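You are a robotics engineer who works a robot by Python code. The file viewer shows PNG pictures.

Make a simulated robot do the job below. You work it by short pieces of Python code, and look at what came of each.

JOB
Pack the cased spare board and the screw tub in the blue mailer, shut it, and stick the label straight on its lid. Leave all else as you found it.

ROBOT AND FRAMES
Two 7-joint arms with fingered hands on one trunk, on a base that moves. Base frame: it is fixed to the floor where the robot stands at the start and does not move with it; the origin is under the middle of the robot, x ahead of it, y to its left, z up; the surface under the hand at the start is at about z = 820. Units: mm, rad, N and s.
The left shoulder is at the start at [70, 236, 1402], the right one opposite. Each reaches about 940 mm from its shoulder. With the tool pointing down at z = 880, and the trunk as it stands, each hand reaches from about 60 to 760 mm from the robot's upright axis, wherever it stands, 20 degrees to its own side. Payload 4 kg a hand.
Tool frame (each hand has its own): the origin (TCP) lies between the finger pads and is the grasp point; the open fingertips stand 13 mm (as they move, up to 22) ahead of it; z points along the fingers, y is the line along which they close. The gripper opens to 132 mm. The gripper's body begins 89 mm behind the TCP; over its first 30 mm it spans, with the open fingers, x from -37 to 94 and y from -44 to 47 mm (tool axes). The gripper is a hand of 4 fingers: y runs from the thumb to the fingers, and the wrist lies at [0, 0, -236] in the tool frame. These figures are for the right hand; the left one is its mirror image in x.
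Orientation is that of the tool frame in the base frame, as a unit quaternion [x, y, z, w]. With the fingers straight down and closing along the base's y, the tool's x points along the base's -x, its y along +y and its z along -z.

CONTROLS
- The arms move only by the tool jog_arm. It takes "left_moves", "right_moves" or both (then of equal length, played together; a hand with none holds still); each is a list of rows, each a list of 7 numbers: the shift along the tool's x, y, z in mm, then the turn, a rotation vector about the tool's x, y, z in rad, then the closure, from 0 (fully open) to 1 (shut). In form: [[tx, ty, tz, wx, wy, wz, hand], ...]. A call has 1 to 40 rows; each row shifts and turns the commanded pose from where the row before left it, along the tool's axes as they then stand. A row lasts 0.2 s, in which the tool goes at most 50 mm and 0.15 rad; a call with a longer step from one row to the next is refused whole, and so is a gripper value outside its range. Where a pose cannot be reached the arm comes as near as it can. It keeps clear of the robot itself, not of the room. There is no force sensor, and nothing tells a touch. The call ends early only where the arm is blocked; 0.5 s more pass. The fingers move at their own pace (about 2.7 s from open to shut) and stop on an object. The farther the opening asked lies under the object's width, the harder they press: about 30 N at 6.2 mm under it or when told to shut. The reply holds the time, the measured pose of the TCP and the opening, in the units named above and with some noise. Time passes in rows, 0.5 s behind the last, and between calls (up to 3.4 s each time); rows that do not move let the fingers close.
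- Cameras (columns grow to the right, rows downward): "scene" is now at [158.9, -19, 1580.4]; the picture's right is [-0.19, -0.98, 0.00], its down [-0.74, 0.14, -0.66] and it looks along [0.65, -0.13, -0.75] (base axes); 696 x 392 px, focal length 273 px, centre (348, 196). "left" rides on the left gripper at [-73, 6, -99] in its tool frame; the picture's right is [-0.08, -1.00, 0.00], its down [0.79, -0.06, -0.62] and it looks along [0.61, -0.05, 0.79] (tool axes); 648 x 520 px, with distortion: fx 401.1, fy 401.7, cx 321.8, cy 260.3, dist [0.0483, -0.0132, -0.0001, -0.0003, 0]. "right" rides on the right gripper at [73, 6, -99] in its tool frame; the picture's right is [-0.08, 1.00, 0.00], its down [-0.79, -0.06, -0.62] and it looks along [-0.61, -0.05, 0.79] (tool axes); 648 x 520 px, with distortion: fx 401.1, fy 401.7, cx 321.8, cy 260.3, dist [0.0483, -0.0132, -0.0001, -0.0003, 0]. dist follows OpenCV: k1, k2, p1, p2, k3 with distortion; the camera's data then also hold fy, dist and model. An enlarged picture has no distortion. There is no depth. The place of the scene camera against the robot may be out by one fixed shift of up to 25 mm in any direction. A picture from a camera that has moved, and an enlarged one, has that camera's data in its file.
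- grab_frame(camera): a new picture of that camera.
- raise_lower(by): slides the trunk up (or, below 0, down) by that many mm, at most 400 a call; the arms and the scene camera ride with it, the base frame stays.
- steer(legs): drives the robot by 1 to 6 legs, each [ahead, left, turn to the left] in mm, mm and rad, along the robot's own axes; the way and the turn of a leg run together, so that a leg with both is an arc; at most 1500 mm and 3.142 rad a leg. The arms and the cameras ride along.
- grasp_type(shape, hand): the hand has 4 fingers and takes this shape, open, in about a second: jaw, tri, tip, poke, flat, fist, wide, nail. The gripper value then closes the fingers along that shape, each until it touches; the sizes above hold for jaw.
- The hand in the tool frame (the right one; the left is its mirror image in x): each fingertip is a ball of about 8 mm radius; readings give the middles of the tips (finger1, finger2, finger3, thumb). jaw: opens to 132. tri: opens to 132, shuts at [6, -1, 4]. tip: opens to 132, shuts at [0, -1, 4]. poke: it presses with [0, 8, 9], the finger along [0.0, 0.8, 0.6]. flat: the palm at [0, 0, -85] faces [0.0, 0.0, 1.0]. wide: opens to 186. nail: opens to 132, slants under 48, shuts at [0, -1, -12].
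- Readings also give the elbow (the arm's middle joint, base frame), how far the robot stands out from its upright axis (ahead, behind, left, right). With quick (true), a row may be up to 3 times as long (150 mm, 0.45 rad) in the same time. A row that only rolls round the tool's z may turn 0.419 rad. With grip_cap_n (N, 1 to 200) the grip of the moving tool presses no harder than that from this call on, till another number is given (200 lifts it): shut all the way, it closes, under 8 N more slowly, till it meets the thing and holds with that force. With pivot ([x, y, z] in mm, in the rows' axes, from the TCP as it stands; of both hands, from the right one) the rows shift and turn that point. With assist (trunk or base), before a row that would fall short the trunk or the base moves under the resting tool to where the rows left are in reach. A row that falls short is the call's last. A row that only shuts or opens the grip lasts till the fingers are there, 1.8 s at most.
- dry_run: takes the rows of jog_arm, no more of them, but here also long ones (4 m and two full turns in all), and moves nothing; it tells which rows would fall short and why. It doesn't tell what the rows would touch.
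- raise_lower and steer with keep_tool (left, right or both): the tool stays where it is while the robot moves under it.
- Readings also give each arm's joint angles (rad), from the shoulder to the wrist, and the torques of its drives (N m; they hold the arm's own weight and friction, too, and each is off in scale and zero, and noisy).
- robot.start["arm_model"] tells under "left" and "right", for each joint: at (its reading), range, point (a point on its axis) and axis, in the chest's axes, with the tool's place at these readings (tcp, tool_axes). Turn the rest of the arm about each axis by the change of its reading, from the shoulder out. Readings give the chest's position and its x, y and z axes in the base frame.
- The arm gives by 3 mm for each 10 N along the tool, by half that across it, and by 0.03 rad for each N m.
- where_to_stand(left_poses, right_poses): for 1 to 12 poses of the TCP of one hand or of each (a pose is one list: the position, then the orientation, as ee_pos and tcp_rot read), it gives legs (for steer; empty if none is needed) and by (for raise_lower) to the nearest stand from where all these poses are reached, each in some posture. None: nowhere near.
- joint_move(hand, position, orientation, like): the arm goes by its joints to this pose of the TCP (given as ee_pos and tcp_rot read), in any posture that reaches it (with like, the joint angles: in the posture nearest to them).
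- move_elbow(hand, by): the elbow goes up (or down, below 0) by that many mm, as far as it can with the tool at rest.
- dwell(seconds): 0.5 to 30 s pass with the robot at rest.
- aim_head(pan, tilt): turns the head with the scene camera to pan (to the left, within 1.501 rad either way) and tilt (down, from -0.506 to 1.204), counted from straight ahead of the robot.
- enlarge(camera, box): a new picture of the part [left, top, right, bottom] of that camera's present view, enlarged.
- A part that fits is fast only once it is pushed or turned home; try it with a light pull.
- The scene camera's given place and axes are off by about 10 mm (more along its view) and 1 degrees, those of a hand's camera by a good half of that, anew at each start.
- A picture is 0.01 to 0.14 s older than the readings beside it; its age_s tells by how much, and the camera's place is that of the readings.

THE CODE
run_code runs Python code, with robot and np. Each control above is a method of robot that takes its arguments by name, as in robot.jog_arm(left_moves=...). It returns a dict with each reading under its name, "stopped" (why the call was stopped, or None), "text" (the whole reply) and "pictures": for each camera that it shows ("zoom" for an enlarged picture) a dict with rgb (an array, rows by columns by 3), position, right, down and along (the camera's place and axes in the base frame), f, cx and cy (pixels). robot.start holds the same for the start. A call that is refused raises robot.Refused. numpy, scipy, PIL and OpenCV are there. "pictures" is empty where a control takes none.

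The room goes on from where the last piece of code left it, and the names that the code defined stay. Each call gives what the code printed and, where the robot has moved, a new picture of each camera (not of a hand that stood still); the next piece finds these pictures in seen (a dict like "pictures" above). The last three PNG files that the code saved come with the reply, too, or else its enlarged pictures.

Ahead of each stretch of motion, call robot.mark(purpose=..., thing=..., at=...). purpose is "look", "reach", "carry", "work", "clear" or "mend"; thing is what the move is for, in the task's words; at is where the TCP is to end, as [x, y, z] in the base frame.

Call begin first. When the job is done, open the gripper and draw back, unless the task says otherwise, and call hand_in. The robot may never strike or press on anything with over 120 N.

Request:
begin()

```text
The code runs in /workdir/runs/start0.
t: 0.0
left_ee_pos: [562.9, 282.8, 1056.2]
left_tcp_rot: [-0.001, 1.0, 0.001, -0.002]
left_finger_gap: 131.9
left_shape: jaw
left_fingertips: [[-23.0, 73.7, 5.5], [0.0, 74.2, 4.8], [23.4, 74.6, 5.2], [-0.4, -76.0, 4.5]]
left_joint angles: [1.719, 0.761, -1.895, 1.602, -1.344, 0.098, -2.307]
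left_joint torques: [19.29, -3.84, 7.73, -2.22, -0.07, -0.29, 0.16]
left_elbow: [342.2, 454.6, 1432.5]
right_ee_pos: [587.5, -193.8, 983.5]
right_tcp_rot: [0.0, 1.0, -0.001, 0.0]
right_finger_gap: 131.7
right_shape: jaw
right_fingertips: [[22.4, 73.5, 4.5], [0.0, 73.9, 4.6], [-22.9, 74.4, 4.9], [0.7, -74.9, 3.4]]
right_joint angles: [0.435, -0.047, -0.045, 1.566, -0.058, -2.0, -1.457]
right_joint torques: [14.3, 0.6, -1.5, 7.92, -0.29, -0.1, 0.34]
right_elbow: [244.9, -215.3, 1097.7]
trunk travel left (down, up): [-882.0, 58.0]
robot x, y, heading: [-3.1, 3.3, -0.0]
stands out: [663.0, 288.0, 535.0, 295.0]
chest position: [6.0, 1.5, 1401.3]
chest axes: [[1.0, 0.0, -0.0038], [0.0, 1.0, -0.0008], [0.0038, 0.0008, 1.0]]
head pan, tilt: [-0.194, 0.848]
at 0 s; pictures: scene, right, left
```

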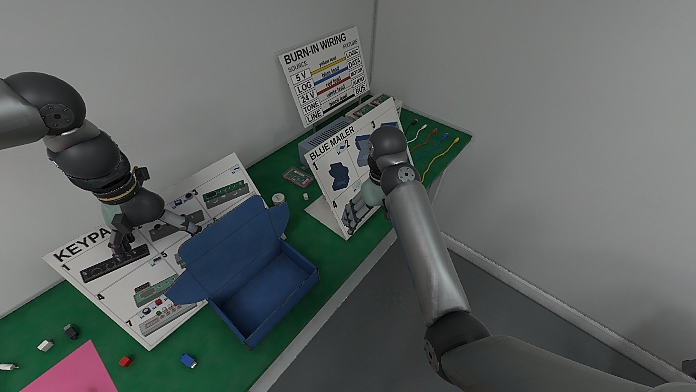

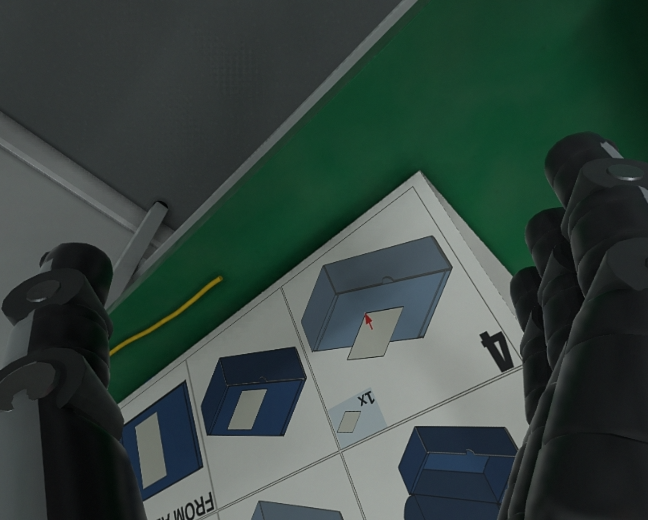

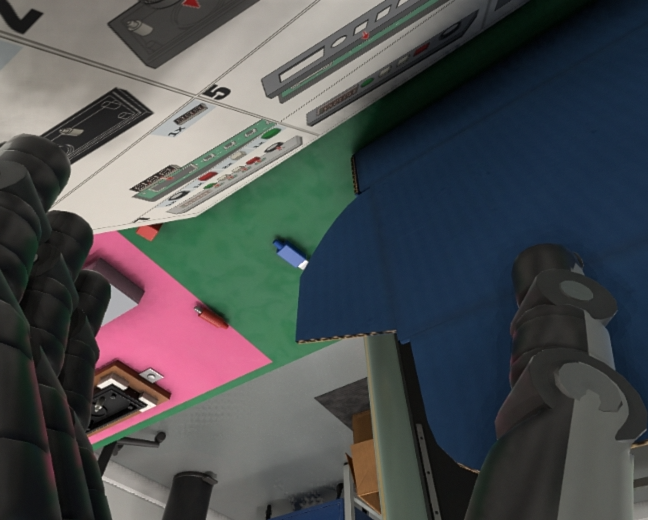

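```python
import json
from PIL import Image
print(robot.start.keys())
for k,v in robot.start.items():
    if k not in ('pictures',): print(k, v)
for c,p in robot.start['pictures'].items():
    print(c,{k:v for k,v in p.items() if k!='rgb'})
r=robot.enlarge(camera='scene',box=[270,90,440,250])
r=robot.enlarge(camera='scene',box=[150,170,340,360])
```

```text
dict_keys(['stopped', 'text', 't', 'left_ee_pos', 'left_tcp_rot', 'left_finger_gap', 'left_shape', 'left_fingertips', 'left_joint angles', 'left_joint torques', 'left_elbow', 'right_ee_pos', 'right_tcp_rot', 'right_finger_gap', 'right_shape', 'right_fingertips', 'right_joint angles', 'right_joint torques', 'right_elbow', 'trunk travel left (down, up)', 'robot x, y, heading', 'stands out', 'chest position', 'chest axes', 'head pan, tilt', 'pictures', 'arm_model'])
stopped None
text t: 0.0
left_ee_pos: [562.9, 282.8, 1056.2]
left_tcp_rot: [-0.001, 1.0, 0.001, -0.002]
left_finger_gap: 131.9
left_shape: jaw
left_fingertips: [[-23.0, 73.7, 5.5], [0.0, 74.2, 4.8], [23.4, 74.6, 5.2], [-0.4, -76.0, 4.5]]
left_joint angles: [1.719, 0.761, -1.895, 1.602, -1.344, 0.098, -2.307]
left_joint torques: [19.29, -3.84, 7.73, -2.22, -0.07, -0.29, 0.16]
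left_elbow: [342.2, 454.6, 1432.5]
right_ee_pos: [587.5, -193.8, 983.5]
right_tcp_rot: [0.0, 1.0, -0.001, 0.0]
right_finger_gap: 131.7
right_shape: jaw
right_fingertips: [[22.4, 73.5, 4.5], [0.0, 73.9, 4.6], [-22.9, 74.4, 4.9], [0.7, -74.9, 3.4]]
right_joint angles: [0.435, -0.047, -0.045, 1.566, -0.058, -2.0, -1.457]
right_joint torques: [14.3, 0.6, -1.5, 7.92, -0.29, -0.1, 0.34]
right_elbow: [244.9, -215.3, 1097.7]
trunk travel left (down, up): [-882.0, 58.0]
robot x, y, heading: [-3.1, 3.3, -0.0]
stands out: [663.0, 288.0, 535.0, 295.0]
chest position: [6.0, 1.5, 1401.3]
chest axes: [[1.0, 0.0, -0.0038], [0.0, 1.0, -0.0008], [0.0038, 0.0008, 1.0]]
head pan, tilt: [-0.194, 0.848]
t 0.0
left_ee_pos [562.9, 282.8, 1056.2]
left_tcp_rot [-0.001, 1.0, 0.001, -0.002]
left_finger_gap 131.9
left_shape jaw
left_fingertips [[-23.0, 73.7, 5.5], [0.0, 74.2, 4.8], [23.4, 74.6, 5.2], [-0.4, -76.0, 4.5]]
left_joint angles [1.719, 0.761, -1.895, 1.602, -1.344, 0.098, -2.307]
left_joint torques [19.29, -3.84, 7.73, -2.22, -0.07, -0.29, 0.16]
left_elbow [342.2, 454.6, 1432.5]
right_ee_pos [587.5, -193.8, 983.5]
right_tcp_rot [0.0, 1.0, -0.001, 0.0]
right_finger_gap 131.7
right_shape jaw
right_fingertips [[22.4, 73.5, 4.5], [0.0, 73.9, 4.6], [-22.9, 74.4, 4.9], [0.7, -74.9, 3.4]]
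right_joint angles [0.435, -0.047, -0.045, 1.566, -0.058, -2.0, -1.457]
right_joint torques [14.3, 0.6, -1.5, 7.92, -0.29, -0.1, 0.34]
right_elbow [244.9, -215.3, 1097.7]
trunk travel left (down, up) [-882.0, 58.0]
robot x, y, heading [-3.1, 3.3, -0.0]
stands out [663.0, 288.0, 535.0, 295.0]
chest position [6.0, 1.5, 1401.3]
chest axes [[1.0, 0.0, -0.0038], [0.0, 1.0, -0.0008], [0.0038, 0.0008, 1.0]]
head pan, tilt [-0.194, 0.848]
arm_model {'left': {'at': [1.71845, 0.76149, -1.8956, 1.60204, -1.34355, 0.09774, -2.3068], 'range': [[-1.15192, 2.96706], [-0.40143, 2.56563], [-2.56563, 2.56563], [0.03491, 2.51327], [-1.46608, 1.46608], [-2.00713, 2.00713], [-3.00197, 3.00197]], 'point': [[64.6, 161.1, 0.7], [64.6, 234.4, 0.7], [139.2, 306.3, 12.2], [335.0, 452.5, 32.0], [546.4, 275.4, -26.5], [552.5, 280.6, -104.6], [552.9, 280.6, -159.6]], 'axis': [[0.0, -1.0, -0.0008], [-0.1509, -0.0008, 0.9885], [-0.7155, -0.6899, -0.1098], [-0.0746, 0.2317, -0.9699], [-0.7369, -0.6681, -0.103], [-0.6714, 0.7411, -0.0037], [-0.0065, -0.0009, 1.0]], 'slides': [False, False, False, False, False, False, False], 'tcp': [554.1, 280.8, -340.9], 'tool_axes': [[-1.0, -0.0002, -0.0065], [-0.0002, 1.0, 0.0009], [0.0065, 0.0009, -1.0]]}, 'right': {'at': [0.43511, -0.04695, -0.0459, 1.56591, -0.05777, -2.00032, -1.45665], 'range': [[-1.15192, 2.96706], [-0.40143, 2.56563], [-2.56563, 2.56563], [0.03491, 2.51327], [-1.46608, 1.46608], [-2.00713, 2.00713], [-3.00197, 3.00197]], 'point': [[64.6, -163.4, 0.4], [64.6, -236.6, 0.3], [108.9, -231.7, -93.9], [240.5, -218.7, -300.3], [507.3, -204.3, -210.5], [578.0, -196.2, -177.3], [578.4, -196.2, -232.3]], 'axis': [[0.0, -1.0, -0.0008], [-0.9052, 0.0003, -0.425], [0.4246, 0.0476, -0.9041], [0.0615, -0.9978, -0.0237], [0.4202, 0.0474, -0.9062], [0.1136, -0.9935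, 0.0007], [0.007, 0.0001, -1.0]], 'slides': [False, False, False, False, False, False, False], 'tcp': [579.6, -196.2, -413.6], 'tool_axes': [[-1.0, 0.0002, -0.007], [0.0002, 1.0, 0.0001], [0.007, 0.0001, -1.0]]}}
scene {'position': array([ 158.9,  -19. , 1580.4]), 'right': array([-0.1931, -0.9812,  0.0015]), 'down': array([-0.7381,  0.1443, -0.6591]), 'along': array([ 0.6465, -0.1284, -0.7521]), 'f': 273.1, 'cx': 348.0, 'cy': 196.0, 'age_s': 0.024}
right {'position': array([ 512.8, -188.7, 1083.2]), 'right': array([ 0.0791,  0.9969, -0.0014]), 'down': array([ 0.7849, -0.0615,  0.6166]), 'along': array([ 0.6145, -0.0498, -0.7873]), 'f': 401.1, 'cx': 321.8, 'cy': 260.3, 'fy': 401.7, 'dist': array([ 0.0483, -0.0132, -0.0001, -0.0003,  0.    ]), 'model': 'radial', 'age_s': 0.034}
left {'position': array([ 635.8,  289.1, 1155. ]), 'right': array([ 7.74e-02, -9.97e-01,  6.00e-04]), 'down': array([-0.7842, -0.0605,  0.6175]), 'along': array([-0.6156, -0.0483, -0.7866]), 'f': 401.1, 'cx': 321.8, 'cy': 260.3, 'fy': 401.7, 'dist': array([ 0.0483, -0.0132, -0.0001, -0.0003,  0.    ]), 'model': 'radial', 'age_s': 0.041}
at 0 s; pictures: 002_zoom.png, 003_zoom.png
```

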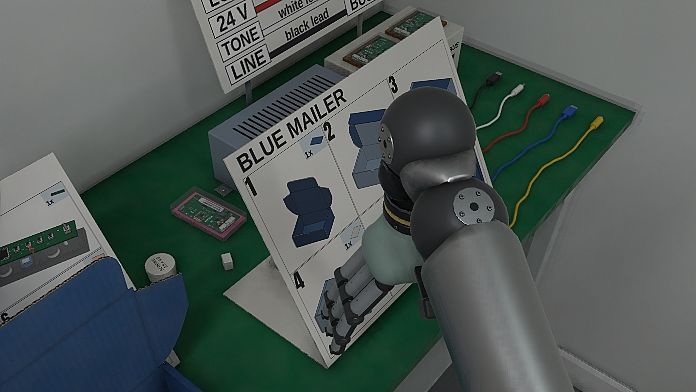

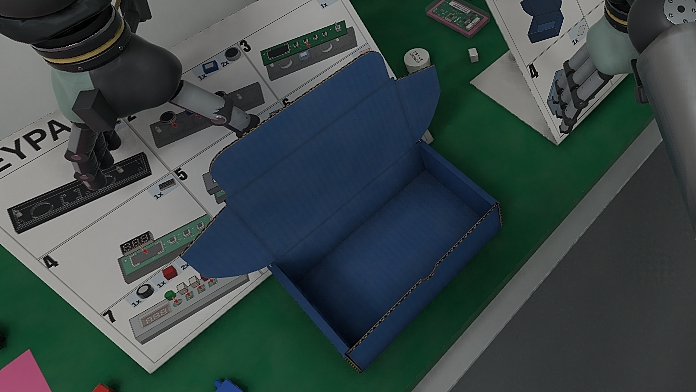

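```python
def zoom(cam,box,name=None):
    r=robot.enlarge(camera=cam,box=box)
    p=r['pictures']['zoom']
    return p
z1=zoom('scene',[255,155,335,225])
z2=zoom('scene',[295,110,395,210])
z3=zoom('scene',[200,230,330,355])
```

```text
at 0 s; pictures: 004_zoom.png, 005_zoom.png, 006_zoom.png
```

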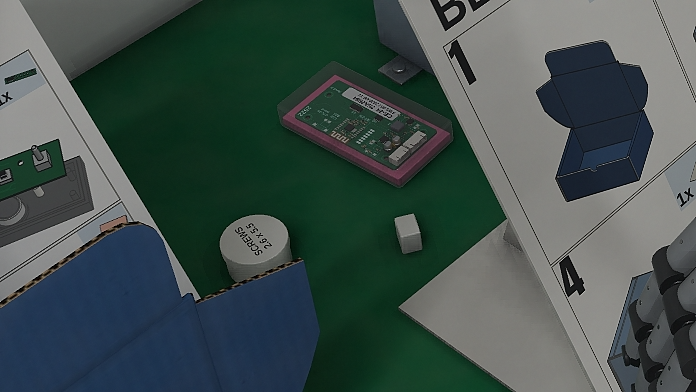

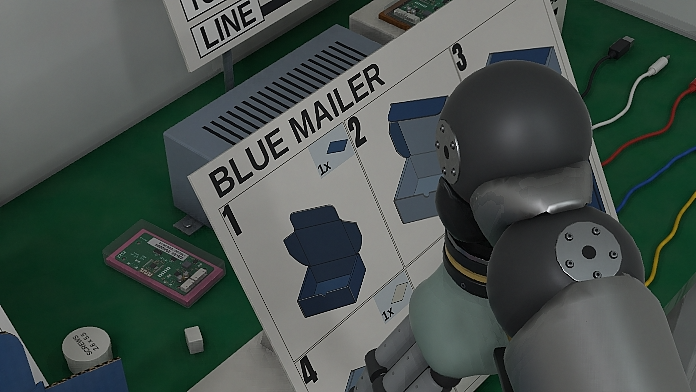

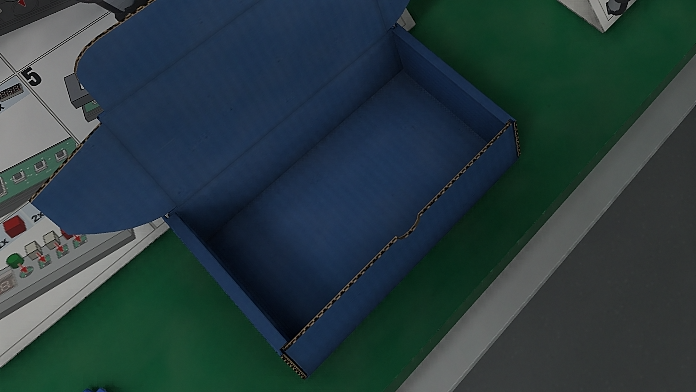

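```python
z1=zoom('right',[100,200,540,520])
z2=zoom('scene',[255,195,315,255])
z3=zoom('scene',[0,250,250,392])
```

```text
at 0 s; pictures: 007_zoom.png, 008_zoom.png, 009_zoom.png
```

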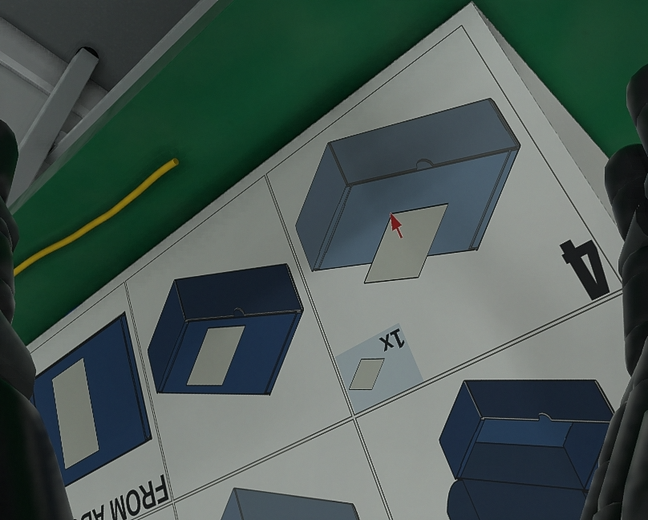

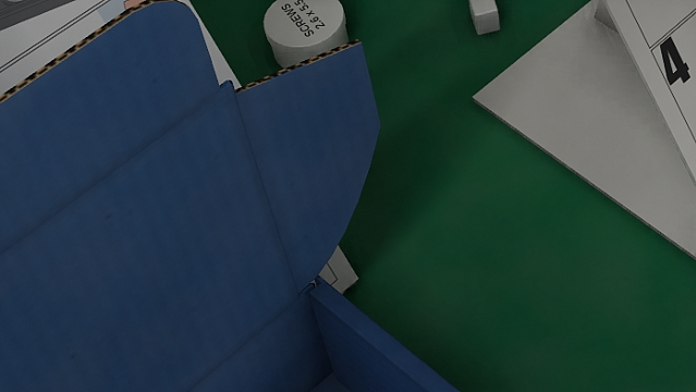

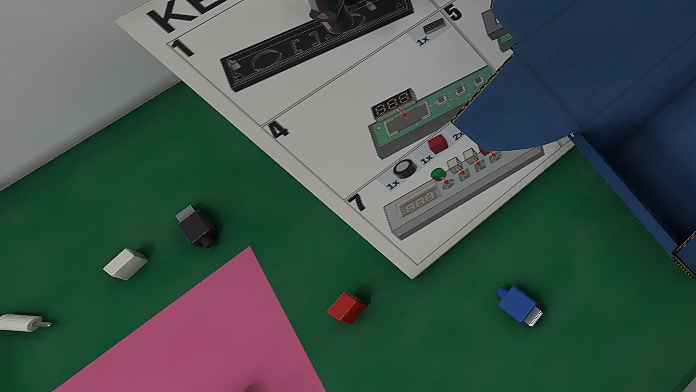

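```python
robot.mark(purpose="look",thing="label",at=[562.9,282.8,1056.2])
r=robot.aim_head(pan=0.95,tilt=0.85)
print(r['text'])
```

```text
t: 1.8
left_ee_pos: [563.0, 282.9, 1056.0]
left_tcp_rot: [-0.001, 1.0, 0.0, -0.002]
left_finger_gap: 131.9
left_shape: jaw
left_fingertips: [[-23.0, 73.7, 5.5], [0.0, 74.2, 4.8], [23.4, 74.6, 5.2], [-0.4, -76.0, 4.5]]
left_joint angles: [1.717, 0.761, -1.895, 1.6, -1.344, 0.099, -2.309]
left_joint torques: [20.07, -2.32, 7.89, -2.12, -0.08, -0.45, 0.29]
left_elbow: [340.0, 453.4, 1432.7]
right_ee_pos: [587.5, -193.8, 983.7]
right_tcp_rot: [0.0, 1.0, -0.001, 0.0]
right_finger_gap: 131.7
right_shape: jaw
right_fingertips: [[22.4, 73.5, 4.5], [0.0, 73.9, 4.6], [-22.9, 74.4, 4.9], [0.7, -74.9, 3.4]]
right_joint angles: [0.436, -0.047, -0.047, 1.566, -0.058, -2.002, -1.456]
right_joint torques: [14.59, 0.45, -1.19, 7.77, -0.31, -0.14, 0.3]
right_elbow: [244.9, -215.3, 1097.7]
trunk travel left (down, up): [-882.0, 58.0]
robot x, y, heading: [-3.1, 3.3, -0.0]
stands out: [663.0, 288.0, 535.0, 295.0]
chest position: [6.0, 1.5, 1401.3]
chest axes: [[1.0, 0.0, -0.0038], [0.0, 1.0, -0.0008], [0.0038, 0.0008, 1.0]]
head pan, tilt: [0.949, 0.85]
at 2 s; pictures: scene
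```

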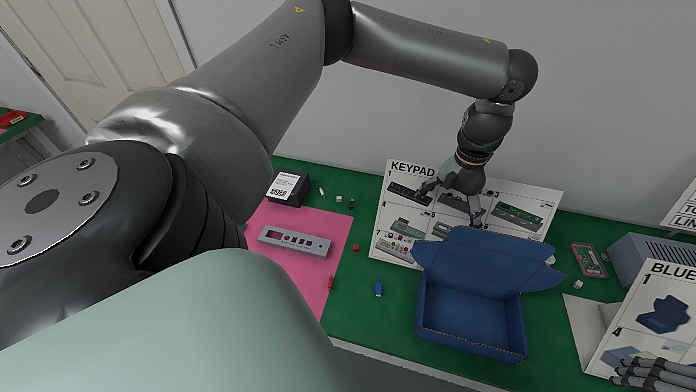

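```python
S1=seen['scene']
print({k:v for k,v in S1.items() if k!='rgb'})
zl=zoom('scene',[255,160,325,215])
zb=zoom('scene',[400,215,580,375])
zc=zoom('scene',[530,225,630,305])
```

```text
{'position': array([ 116.9,   86.4, 1580.2]), 'right': array([ 0.8135, -0.5816, -0.0026]), 'down': array([-0.4395, -0.6118, -0.6577]), 'along': array([ 0.3809,  0.5362, -0.7533]), 'f': 273.1, 'cx': 348.0, 'cy': 196.0, 'age_s': 0.021}
at 2 s; pictures: 012_zoom.png, 013_zoom.png, 014_zoom.png
```

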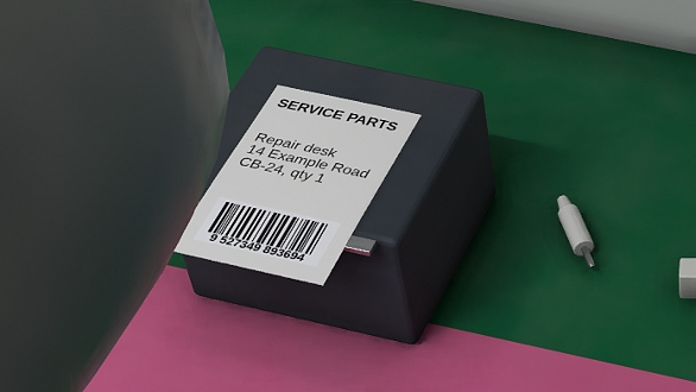

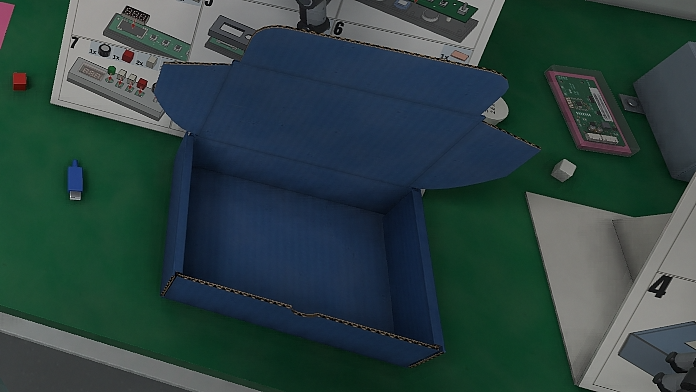

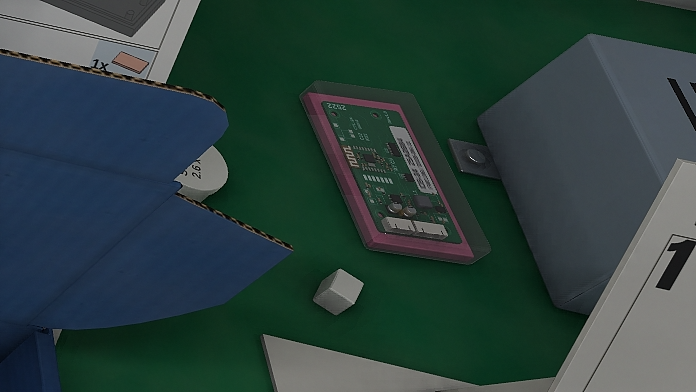

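```python
import cv2
from scipy.spatial.transform import Rotation as Rot
np.set_printoptions(precision=1,suppress=True,linewidth=160)
S0=robot.start['pictures']['scene']; L0=robot.start['pictures']['left']; R0=robot.start['pictures']['right']
def ray(p,u,v):
    fx=p['f']; fy=p.get('fy',fx)
    if p.get('dist') is not None:
        K=np.array([[fx,0,p['cx']],[0,fy,p['cy']],[0,0,1.]])
        x,y=cv2.undistortPoints(np.array([[[u,v]]],float),K,np.array(p['dist'],float))[0,0]
    else:
        x=(u-p['cx'])/fx; y=(v-p['cy'])/fy
    d=x*np.array(p['right'])+y*np.array(p['down'])+np.array(p['along'])
    return np.array(p['position'],float), d/np.linalg.norm(d)
def onz(p,u,v,z):
    o,d=ray(p,u,v); return o+d*(z-o[2])/d[2]
def tri(*obs):
    A=np.zeros((3,3));b=np.zeros(3);rs=[]
    for p,u,v in obs:
        o,d=ray(p,u,v);M=np.eye(3)-np.outer(d,d);A+=M;b+=M@o;rs.append((o,M))
    X=np.linalg.solve(A,b)
    return X,[round(float(np.linalg.norm(M@(X-o))),1) for o,M in rs]
def proj(p,X):
    X=np.atleast_2d(X)-np.array(p['position'])
    x=X@np.array(p['right']);y=X@np.array(p['down']);z=X@np.array(p['along'])
    x=x/z;y=y/z
    if p.get('dist') is not None:
        k1,k2,p1,p2,k3=p['dist'];r2=x*x+y*y;s=1+k1*r2+k2*r2*r2+k3*r2**3
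        x,y=x*s+2*p1*x*y+p2*(r2+2*x*x),y*s+p1*(r2+2*y*y)+2*p2*x*y
    return np.stack([p['cx']+p['f']*x,p['cy']+p.get('fy',p['f'])*y],1)
print({k:v for k,v in zb.items() if k!='rgb'}, zb['rgb'].shape)
# table front edge
for uv in [(250,389),(400,228),(440,175),(471,137)]:
    print('edge S0',onz(S0,*uv,820))
for uv in [(328,335),(500,387)]:
    print('edge S1',onz(S1,*uv,820))
zb0=robot.start['pictures']['scene']
import os;print(os.listdir('.'))
```

```text
{'position': array([ 116.9,   86.4, 1580.2]), 'right': array([ 0.8, -0.6, -0. ]), 'down': array([-0.4, -0.6, -0.7]), 'along': array([ 0.4,  0.5, -0.8]), 'f': 669.1, 'cx': 0.1, 'cy': -46.6, 'age_s': 0.021} (392, 696, 3)
edge S0 [280.1 184.2 820. ]
edge S0 [ 638.8 -292.6  820. ]
edge S0 [ 851.3 -528.9  820. ]
edge S0 [1056.6 -770.   820. ]
edge S1 [185.1 273.3 820. ]
edge S1 [446.3 -48.4 820. ]
['now.json', '.link', '.new', '.mark', '.shown', 'printed.txt', 'pics']
at 2 s; pictures: none, as the robot has not moved
```

```python
print(sorted(os.listdir('pics')))
im=Image.open('pics/006_zoom.png'); print(im.info)
```

```text
['000_left.json', '000_left.png', '000_right.json', '000_right.png', '000_scene.json', '000_scene.png', '001_left.json', '001_left.png', '001_right.json', '001_right.png', '001_scene.json', '001_scene.png', '002_zoom.json', '002_zoom.png', '003_zoom.json', '003_zoom.png', '004_zoom.json', '004_zoom.png', '005_zoom.json', '005_zoom.png', '006_zoom.json', '006_zoom.png', '007_zoom.json', '007_zoom.png', '008_zoom.json', '008_zoom.png', '009_zoom.json', '009_zoom.png', '011_left.json', '011_left.png', '011_right.json', '011_right.png', '011_scene.json', '011_scene.png', '012_zoom.json', '012_zoom.png', '013_zoom.json', '013_zoom.png', '014_zoom.json', '014_zoom.png']
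{}
at 2 s; pictures: none, as the robot has not moved
```

```python
def load(name):
    j=json.load(open(f'pics/{name}.json'))
    j['rgb']=np.array(Image.open(f'pics/{name}.png').convert('RGB'))
    return j
print(json.load(open('pics/006_zoom.json')))
def show(p,name,box=None,scale=2,pts=None,gain=1.0,grid=20):
    im=p['rgb'] if isinstance(p,dict) else p
    if box is None: box=[0,0,im.shape[1],im.shape[0]]
    l,t,r_,b=box
    c=im[t:b,l:r_].astype(float)
    c=255*(c/255)**(1/gain)
    c=cv2.resize(c.astype(np.uint8),None,fx=scale,fy=scale,interpolation=cv2.INTER_CUBIC)
    c=np.ascontiguousarray(c)
    if grid:
        for x in range((l//grid+1)*grid,r_,grid):
            X=int((x-l+0.5)*scale); cv2.line(c,(X,0),(X,6),(255,255,0),1)
            if (x//grid)%2==0: cv2.putText(c,str(x),(X-12,18),0,0.38,(255,255,0),1)
        for y in range((t//grid+1)*grid,b,grid):
            Y=int((y-t+0.5)*scale); cv2.line(c,(0,Y),(6,Y),(255,255,0),1)
            if (y//grid)%2==0: cv2.putText(c,str(y),(8,Y+4),0,0.38,(255,255,0),1)
    if pts is not None:
        for q in pts:
            cv2.circle(c,(int((q[0]-l+0.5)*scale),int((q[1]-t+0.5)*scale)),3,(255,0,0),1)
    Image.fromarray(c).save(name+'.png')
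Z3=load('003_zoom');Z13=load('013_zoom');Z6=load('006_zoom')
show(Z3,'a',box=[160,30,520,392],scale=3,gain=1.6)
show(Z13,'b',box=[130,10,560,380],scale=3,gain=1.6)
```

```text
{'position': [158.9, -19.0, 1580.4], 'right': [-0.1931, -0.9812, 0.0015], 'down': [-0.7381, 0.1443, -0.6591], 'along': [0.6465, -0.1284, -0.7521], 'f': 856.5, 'cx': 608.3, 'cy': -106.6, 'age_s': 0.024}
at 2 s; pictures: a.png, b.png
```

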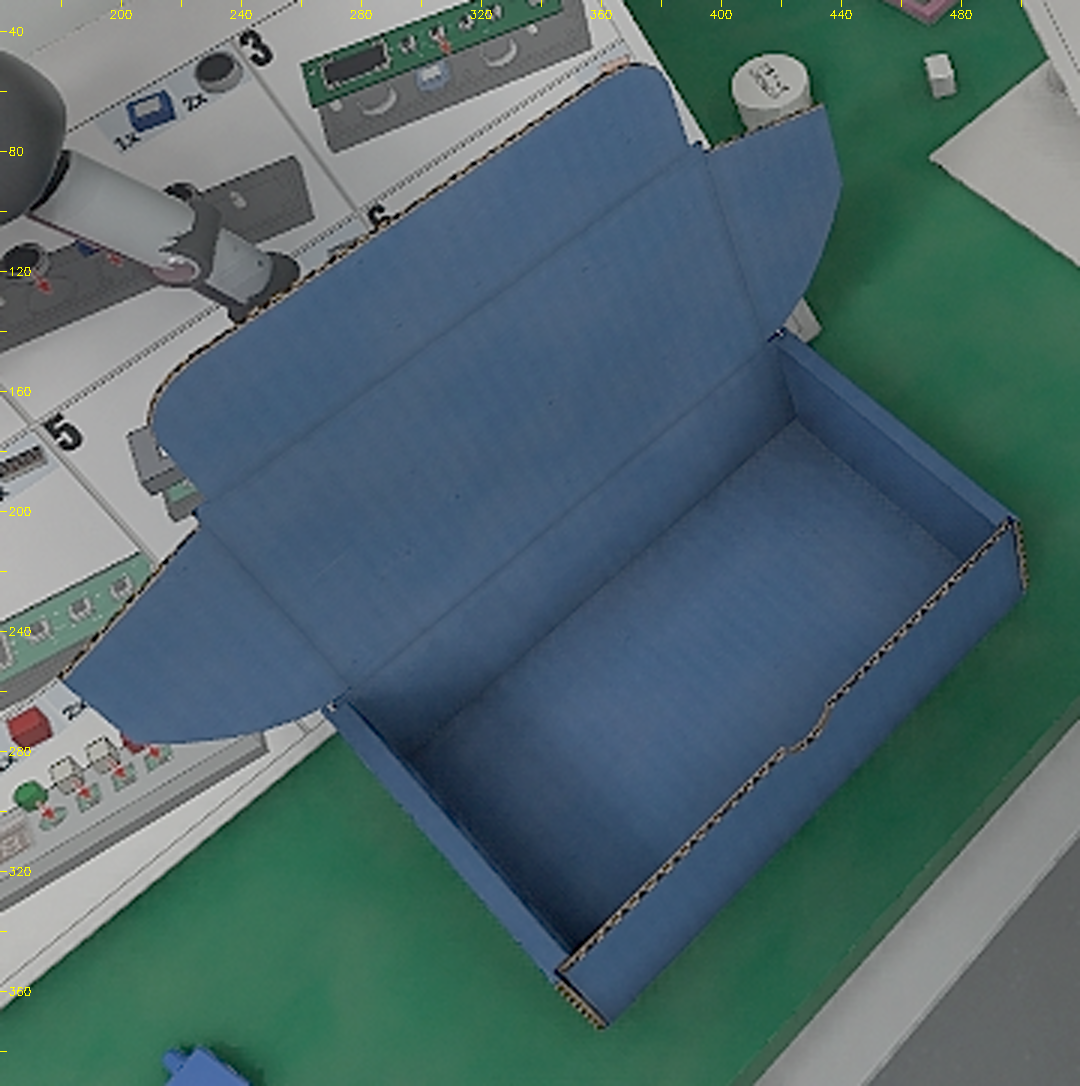

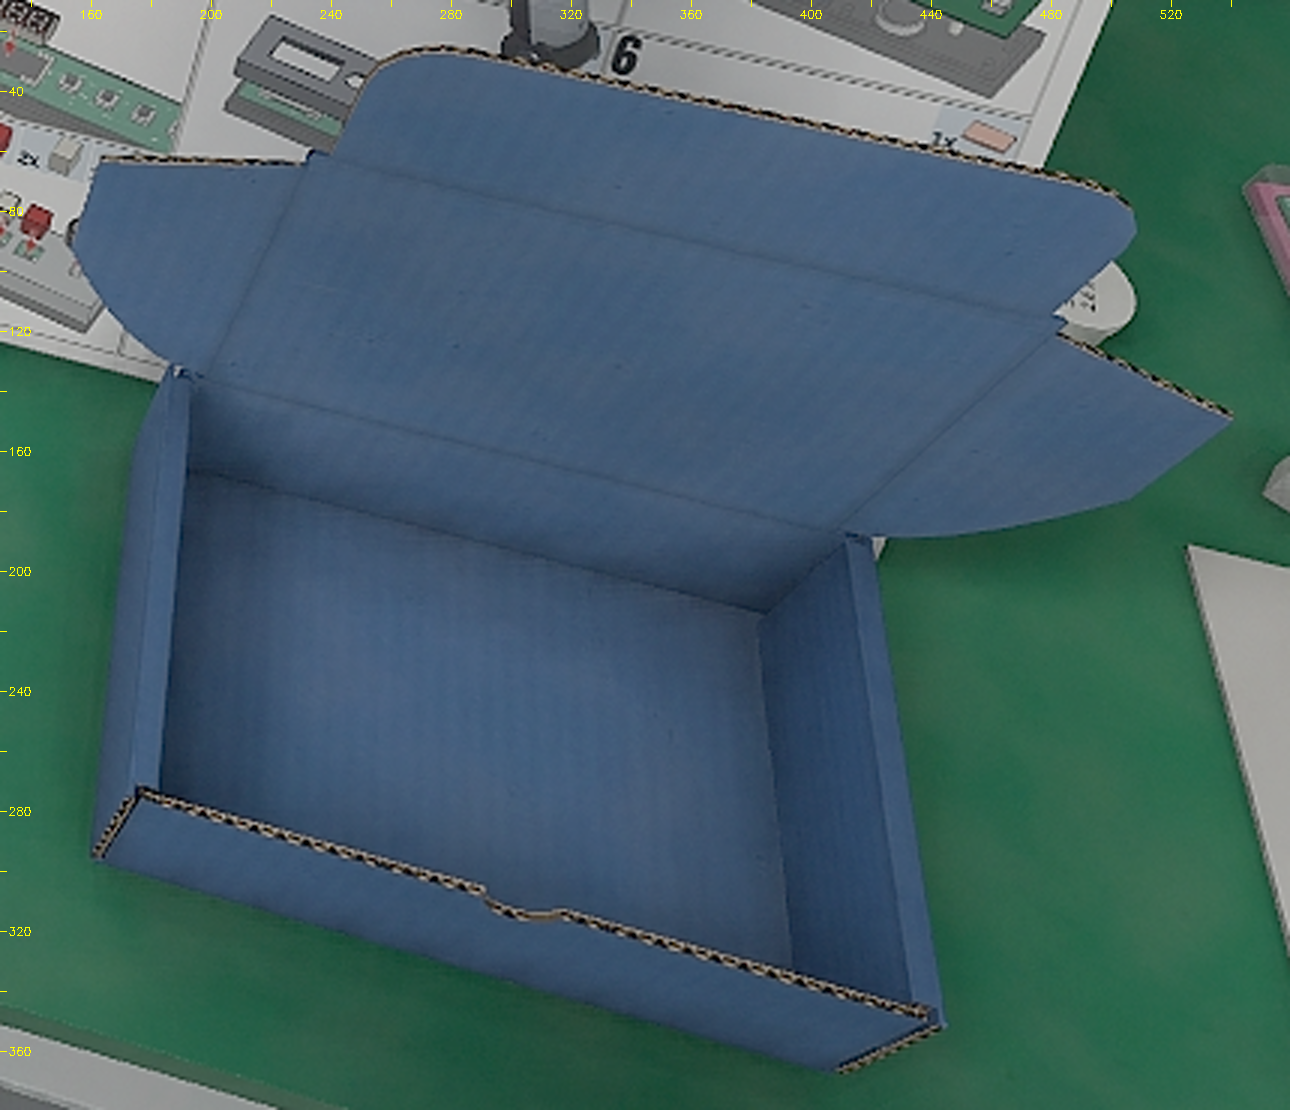

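```python
def px(q,box,s): return (q[0]/s+box[0]-0.5,q[1]/s+box[1]-0.5)
A=lambda q:px(q,[160,30],3); B=lambda q:px(q,[130,10],3)
P={'FLt':((558,972),(138,790)),'FLb':((604,1027),(95,858)),'FRt':((1016,520),(930,1012)),'FRb':((1026,590),(838,1073)),
'hL':((345,692),(195,375)),'hR':((778,333),(848,535)),'lidL':((198,513),(310,152)),'lidR':((700,144),(1063,319)),'wL':((62,680),(102,159)),'wR':((822,105),(1231,415)),
'inBR':((798,420),(765,613))}
th=np.radians(39.9); n_=np.array([np.cos(th),np.sin(th),0]); u_=np.array([-np.sin(th),np.cos(th),0])
def T(X): return np.array([X@n_,X@u_,X[2]])
for k,(a,b) in P.items():
    X,e=tri((Z3,*A(a)),(Z13,*B(b)))
    print(k,X,e,'table',T(X))
for k in ['FLb','FRb','inBR']:
    a,b=P[k]; print(k,onz(Z3,*A(a),820),onz(Z13,*B(b),820))
Z4=load('004_zoom');Z14=load('014_zoom');Z12=load('012_zoom')
print('board corners')
for a,b in [((279,121),(303,112)),((400,188),(366,249)),((452,139),(474,263))]:
    print(tri((Z4,*a),(Z14,*b)), T(onz(Z4,*a,820)),T(onz(Z14,*b,820)))
print('tub',T(onz(Z4,254,238,850)),T(onz(Z4,254,238,860)))
print('label',[T(onz(Z12,*q,880)) for q in [(277,85),(420,114),(325,285),(174,251)]])
print('disp',[T(onz(Z12,*q,820)) for q in [(197,296),(418,344),(494,197)]])
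```

```text
FLt [ 310.1  132.7 1056. ] [4.4, 4.4] table [ 323.   -97.1 1056. ]
FLb [ 304.8  131.2 1012.5] [4.6, 4.6] table [ 318.   -94.9 1012.5]
FRt [ 428.4   -9.3 1044.7] [3.2, 3.2] table [ 322.7 -282.  1044.7]
FRb [ 416.6   -9.1 1013.8] [3.8, 3.8] table [ 313.8 -274.2 1013.8]
hL [ 403.5  201.8 1055.1] [5.3, 5.3] table [ 439.  -104.  1055.1]
hR [ 517.8   67.6 1045. ] [4.6, 4.6] table [ 440.6 -280.3 1045. ]
lidL [ 415.2  204.8 1155.9] [4.3, 4.3] table [ 449.8 -109.2 1155.9]
lidR [ 519.7   71.9 1157.2] [3.1, 3.1] table [ 444.8 -278.2 1157.2]
wL [ 381.1  238.5 1140.9] [4.5, 4.5] table [ 445.3  -61.5 1140.9]
wR [ 545.1   35.2 1138.8] [3.0, 3.0] table [ 440.7 -322.6 1138.8]
inBR [ 500.7   67.  1013.1] [3.3, 3.3] table [ 427.1 -269.8 1013.1]
FLb [360.4 184.3 820. ] [362.4 144.6 820. ]
FRb [510.1  -4.2 820. ] [513.5 -42.8 820. ]
inBR [622.1  97.8 820. ] [626.2  59.3 820. ]
board corners
(array([ 722.3,   53.3, 1036.2]), [7.8, 7.8]) [ 792.1 -552.1  820. ] [ 751.7 -577.2  820. ]
(array([ 698.4,   -0.5, 1007.5]), [3.4, 3.4]) [ 680.2 -560.1  820. ] [ 658.1 -588.7  820. ]
(array([ 719.5,  -30. , 1017.1]), [2.7, 2.7]) [ 685.1 -616.   820. ] [ 664.3 -648.1  820. ]
tub [ 698.7 -453.9  850. ] [ 690.6 -449.3  860. ]
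label [array([788.2, 419.1, 880. ]), array([786.6, 339.6, 880. ]), array([668. , 341.5, 880. ]), array([669.8, 420.1, 880. ])]
disp [array([689.7, 431.9, 820. ]), array([688.4, 311.3, 820. ]), array([792.4, 308.5, 820. ])]
at 2 s; pictures: none, as the robot has not moved
```

```python
za=zoom('scene',[310,190,450,310])
zr=zoom('scene',[550,280,696,392])
zL=zoom('left',[100,130,440,400])
```

```text
at 2 s; pictures: 015_zoom.png, 016_zoom.png, 017_zoom.png
```

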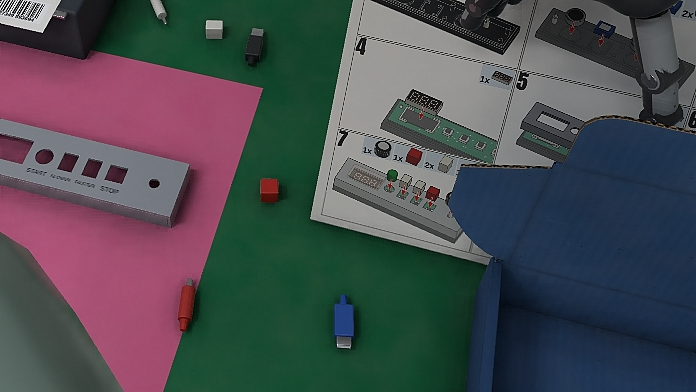

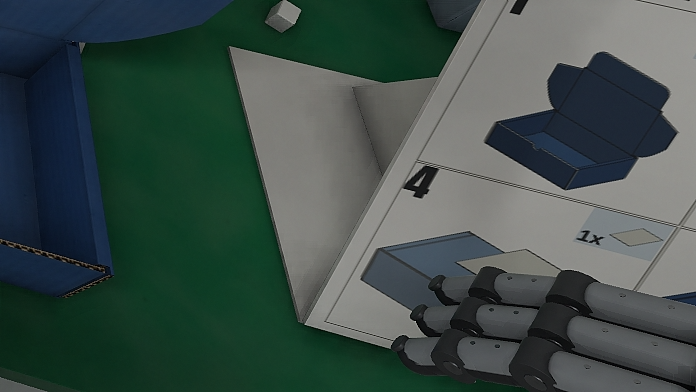

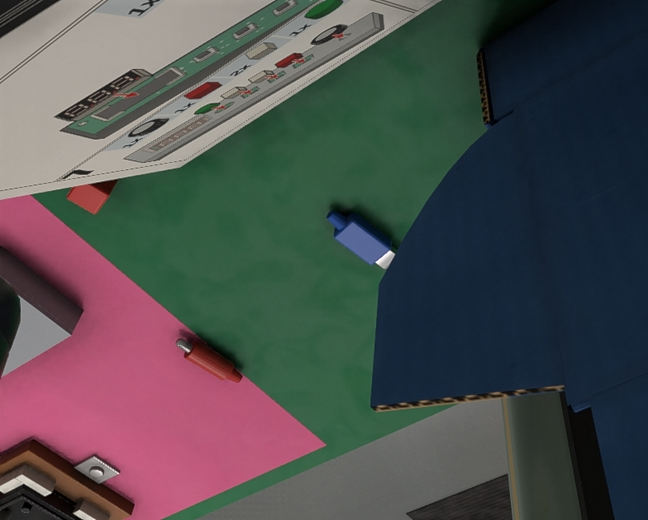

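```python
from scipy.optimize import least_squares
Z2=load('002_zoom');Z7=load('007_zoom');Z9=load('009_zoom');Z15=load('015_zoom');Z16=load('016_zoom');Z17=load('017_zoom')
for z in (Z2,Z3,Z4,Z6,Z9,Z12,Z13,Z14,Z15,Z16,S0,S1): z['cam']='scene'
Z7['cam']='right';R0['cam']='right';Z17['cam']='left';L0['cam']='left'
CAL={'scene':np.zeros(6),'left':np.zeros(6),'right':np.zeros(6)}
def fix(p,cal=None):
    c=(cal or CAL)[p['cam']]
    M=np.array([p['right'],p['down'],p['along']],float).T
    U,_,Vt=np.linalg.svd(M);M=U@Vt
    q=dict(p); q['position']=np.array(p['position'],float)+M@c[3:6]
    M2=M@Rot.from_rotvec(c[:3]).as_matrix()
    q['right'],q['down'],q['along']=M2.T
    return q
OBS={}
for k,(a,b) in P.items(): OBS[k]=[(Z3,*A(a)),(Z13,*B(b))]
OBS['wL'].append((Z17,372,408)); OBS['lidL'].append((Z17,575,410))
OBS['wL2']=[(Z3,*A((128,738))),(Z13,*B((74,250))),(Z17,379,283)]
OBS['poster']=[(Z9,413,279),(Z15,311,219),(Z17,180,168)]
OBS['mat']=[(Z9,250,247),(Z15,263,88)]
OBS['red']=[(Z9,345,306),(Z15,269,186)]
OBS['usb']=[(Z9,517,303),(Z15,344,320),(Z17,360,243)]
OBS['wc']=[(Z9,123,263),(Z15,214,26)]
OBS['wc2']=[(Z4,406,226),(Z14,346,285)]
OBS['stand']=[(Z4,399,308),(Z14,262,335),(Z16,230,46)]
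OBS['mp']=[(Z16,302,322),(Z2,328,367),(Z7,472,2)]
ZP={'FLb':(820,1.5),'FRb':(820,1.5),'mat':(821,1.5),'stand':(823,2),'mp':(823,3),'poster':(823,3),'inBR':(823,2)}
def tipw(r,hand):
    Rm=Rot.from_quat(r[hand+'_tcp_rot']).as_matrix()
    return np.array(r[hand+'_ee_pos'])+np.array(r[hand+'_fingertips'])@Rm.T
print(tipw(robot.start,'right'),proj(Z16,tipw(robot.start,'right')))
def bundle(OBS,ZP,KNOWN=[],verbose=True):
    keys=list(OBS);cams=['scene','left','right']
    X0=[]
    for k in keys:
        if len(OBS[k])>1:
            X=tri(*[(fix(p),u,v) for p,u,v in OBS[k]])[0]
        else: X=onz(fix(OBS[k][0][0]),*OBS[k][0][1:],ZP[k][0])
        X0.append(X)
    x0=np.concatenate([CAL[c] for c in cams]+[[0.]]+X0)
    def res(x):
        cal={c:x[6*i:6*i+6] for i,c in enumerate(cams)}
        out=[]
        cache={}
        def fx(p):
            if id(p) not in cache: cache[id(p)]=fix(p,cal)
            return cache[id(p)]
        for i,k in enumerate(keys):
            X=x[19+3*i:22+3*i]
            for p,u,v in OBS[k]: out+=list((proj(fx(p),X)[0]-[u,v])/1.5)
            if k in ZP: out.append((X[2]-ZP[k][0]-x[18])/ZP[k][1])
        for X,p,u,v,s in KNOWN: out+=list((proj(fx(p),X)[0]-[u,v])/s)
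        out+=list(cal['scene'][:3]/0.015)+list(cal['scene'][3:]/12)
        for c in cams[1:]: out+=list(cal[c][:3]/0.008)+list(cal[c][3:]/4)
        out.append(x[18]/5)
        return np.array(out)
    s=least_squares(res,x0,x_scale=np.concatenate([[.01]*3+[5]*3]*3+[[5]]+[[5]*3]*len(keys)),loss='soft_l1')
    cal={c:s.x[6*i:6*i+6] for i,c in enumerate(cams)}
    pts={k:s.x[19+3*i:22+3*i] for i,k in enumerate(keys)}
    if verbose:
        print('cost',s.cost,'dz',s.x[18])
        for c in cams: print(c,np.round(np.degrees(cal[c][:3]),2).tolist(),cal[c][3:])
        for k in keys: print(k,pts[k],'T',T(pts[k]),[round(float(np.linalg.norm(proj(fix(p,cal),pts[k])[0]-[u,v])),1) for p,u,v in OBS[k]])
    return cal,pts
cal,pts=bundle(OBS,ZP)
print(proj(fix(Z16,cal),tipw(robot.start,'right')))
show(Z16,'a',box=[380,250,560,392],scale=5,pts=proj(fix(Z16,cal),tipw(robot.start,'right')),gain=1.6)
show(Z3,'b',box=[60,60,300,240],scale=4,pts=proj(fix(Z3,cal),tipw(robot.start,'left')),gain=1.6)
show(Z2,'c',box=[290,250,400,370],scale=6,pts=proj(fix(Z2,cal),tipw(robot.start,'right')),gain=1.6)
```

```text
[[ 565.1 -120.3  978.9]
 [ 587.5 -119.9  978.8]
 [ 610.4 -119.4  978.5]
 [ 586.8 -268.7  980.2]] [[384.5 311.7]
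 [402.2 283.1]
 [419.2 254.8]
 [759.  585.5]]
cost 8.403854040620413 dz 2.2049538672933346
scene [1.12, 0.75, 0.03] [ 3.9  4.2 27.9]
left [0.2, -0.07, -0.1] [ 0.9 -3.2 -1.2]
right [-0.0, 0.19, 0.04] [ 3.5  0.2 -0.6]
FLt [384.4 159.  889.4] T [ 396.8 -124.6  889.4] [0.3, 0.3]
FLb [382.2 158.8 822.3] T [ 395.1 -123.3  822.3] [0.5, 0.4]
FRt [537.  -24.1 873.3] T [ 396.5 -363.   873.3] [0.4, 0.3]
FRb [527.9 -25.  822.3] T [ 389.  -357.8  822.3] [0.6, 0.3]
hL [505.7 246.9 888.1] T [ 546.3 -135.   888.1] [0.8, 0.8]
hR [652.1  73.7 876.1] T [ 547.5 -361.8  876.1] [0.9, 0.6]
lidL [ 505.2  243.  1037.1] T [ 543.5 -137.6 1037.1] [0.9, 0.9, 0.0]
lidR [ 639.4   78.3 1034.4] T [ 540.7 -350.1 1034.4] [0.3, 0.2]
wL [ 469.   289.4 1008.8] T [ 545.4  -78.8 1008.8] [0.4, 0.1, 0.2]
wR [ 674.8   32.  1008. ] T [ 538.3 -408.3 1008. ] [0.1, 0.1]
inBR [637.8  73.4 825.3] T [ 536.4 -352.8  825.3] [1.0, 0.7]
wL2 [469.9 289.9 955.3] T [546.4 -79.  955.3] [2.2, 2.4, 0.1]
poster [427.2 392.6 826.8] T [579.5  27.2 826.8] [0.7, 0.6, 0.5]
mat [484.4 542.2 823.2] T [719.4 105.2 823.2] [0.4, 0.5]
red [416.8 442.8 827.5] T [603.8  72.4 827.5] [0.4, 0.5]
usb [389.3 301.7 829.2] T [492.2 -18.3 829.2] [0.5, 0.8, 0.4]
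wc [488.5 636.6 831.4] T [783.1 175.  831.4] [0.3, 0.4]
wc2 [844.1 -17.4 839.6] T [ 636.4 -554.8  839.6] [0.2, 0.2]
stand [789.9  -6.  825. ] T [ 602.2 -511.3  825. ] [0.5, 0.8, 1.1]
mp [ 642.1 -126.1  824. ] T [ 411.7 -508.6  824. ] [0.5, 0.7, 0.2]
[[417.2 356.5]
 [434.2 325.3]
 [450.4 294.4]
 [825.7 653.8]]
at 2 s; pictures: a.png, b.png, c.png
```

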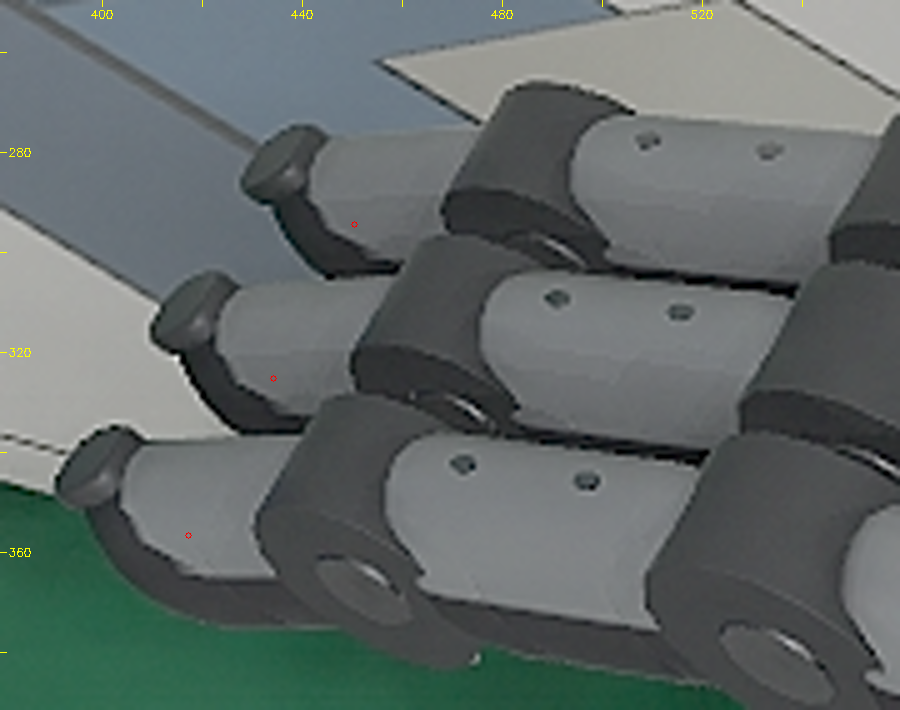

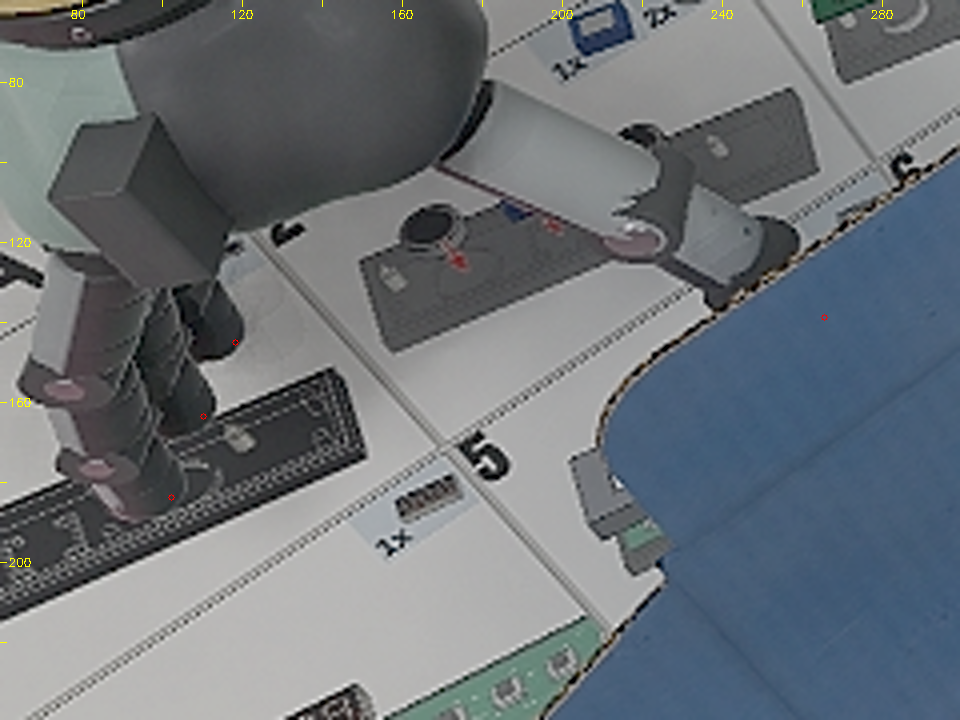

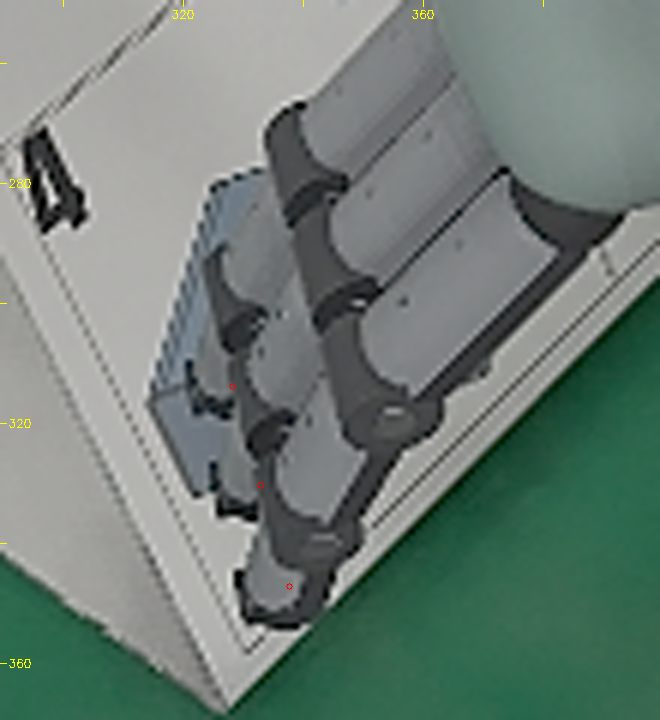

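```python
tr=tipw(robot.start,'right');tl=tipw(robot.start,'left')
KNOWN=[(tr[2],Z16,444,290,2.5),(tr[1],Z16,426,320,2.5),(tr[0],Z16,408,351,2.5),(tr[0],Z2,335,348,2.5),(tl[0],Z3,114,143,2.5),(tl[1],Z3,107,161,2.5)]
print(proj(fix(Z3,cal),tl))
show(Z4,'a',box=[200,40,480,300],scale=4,gain=1.8)
show(Z14,'b',box=[160,60,520,330],scale=3,gain=1.8)
```

```text
[[118.3 145.1]
 [110.3 163.5]
 [102.4 183.9]
 [265.7 138.8]]
at 2 s; pictures: a.png, b.png
```

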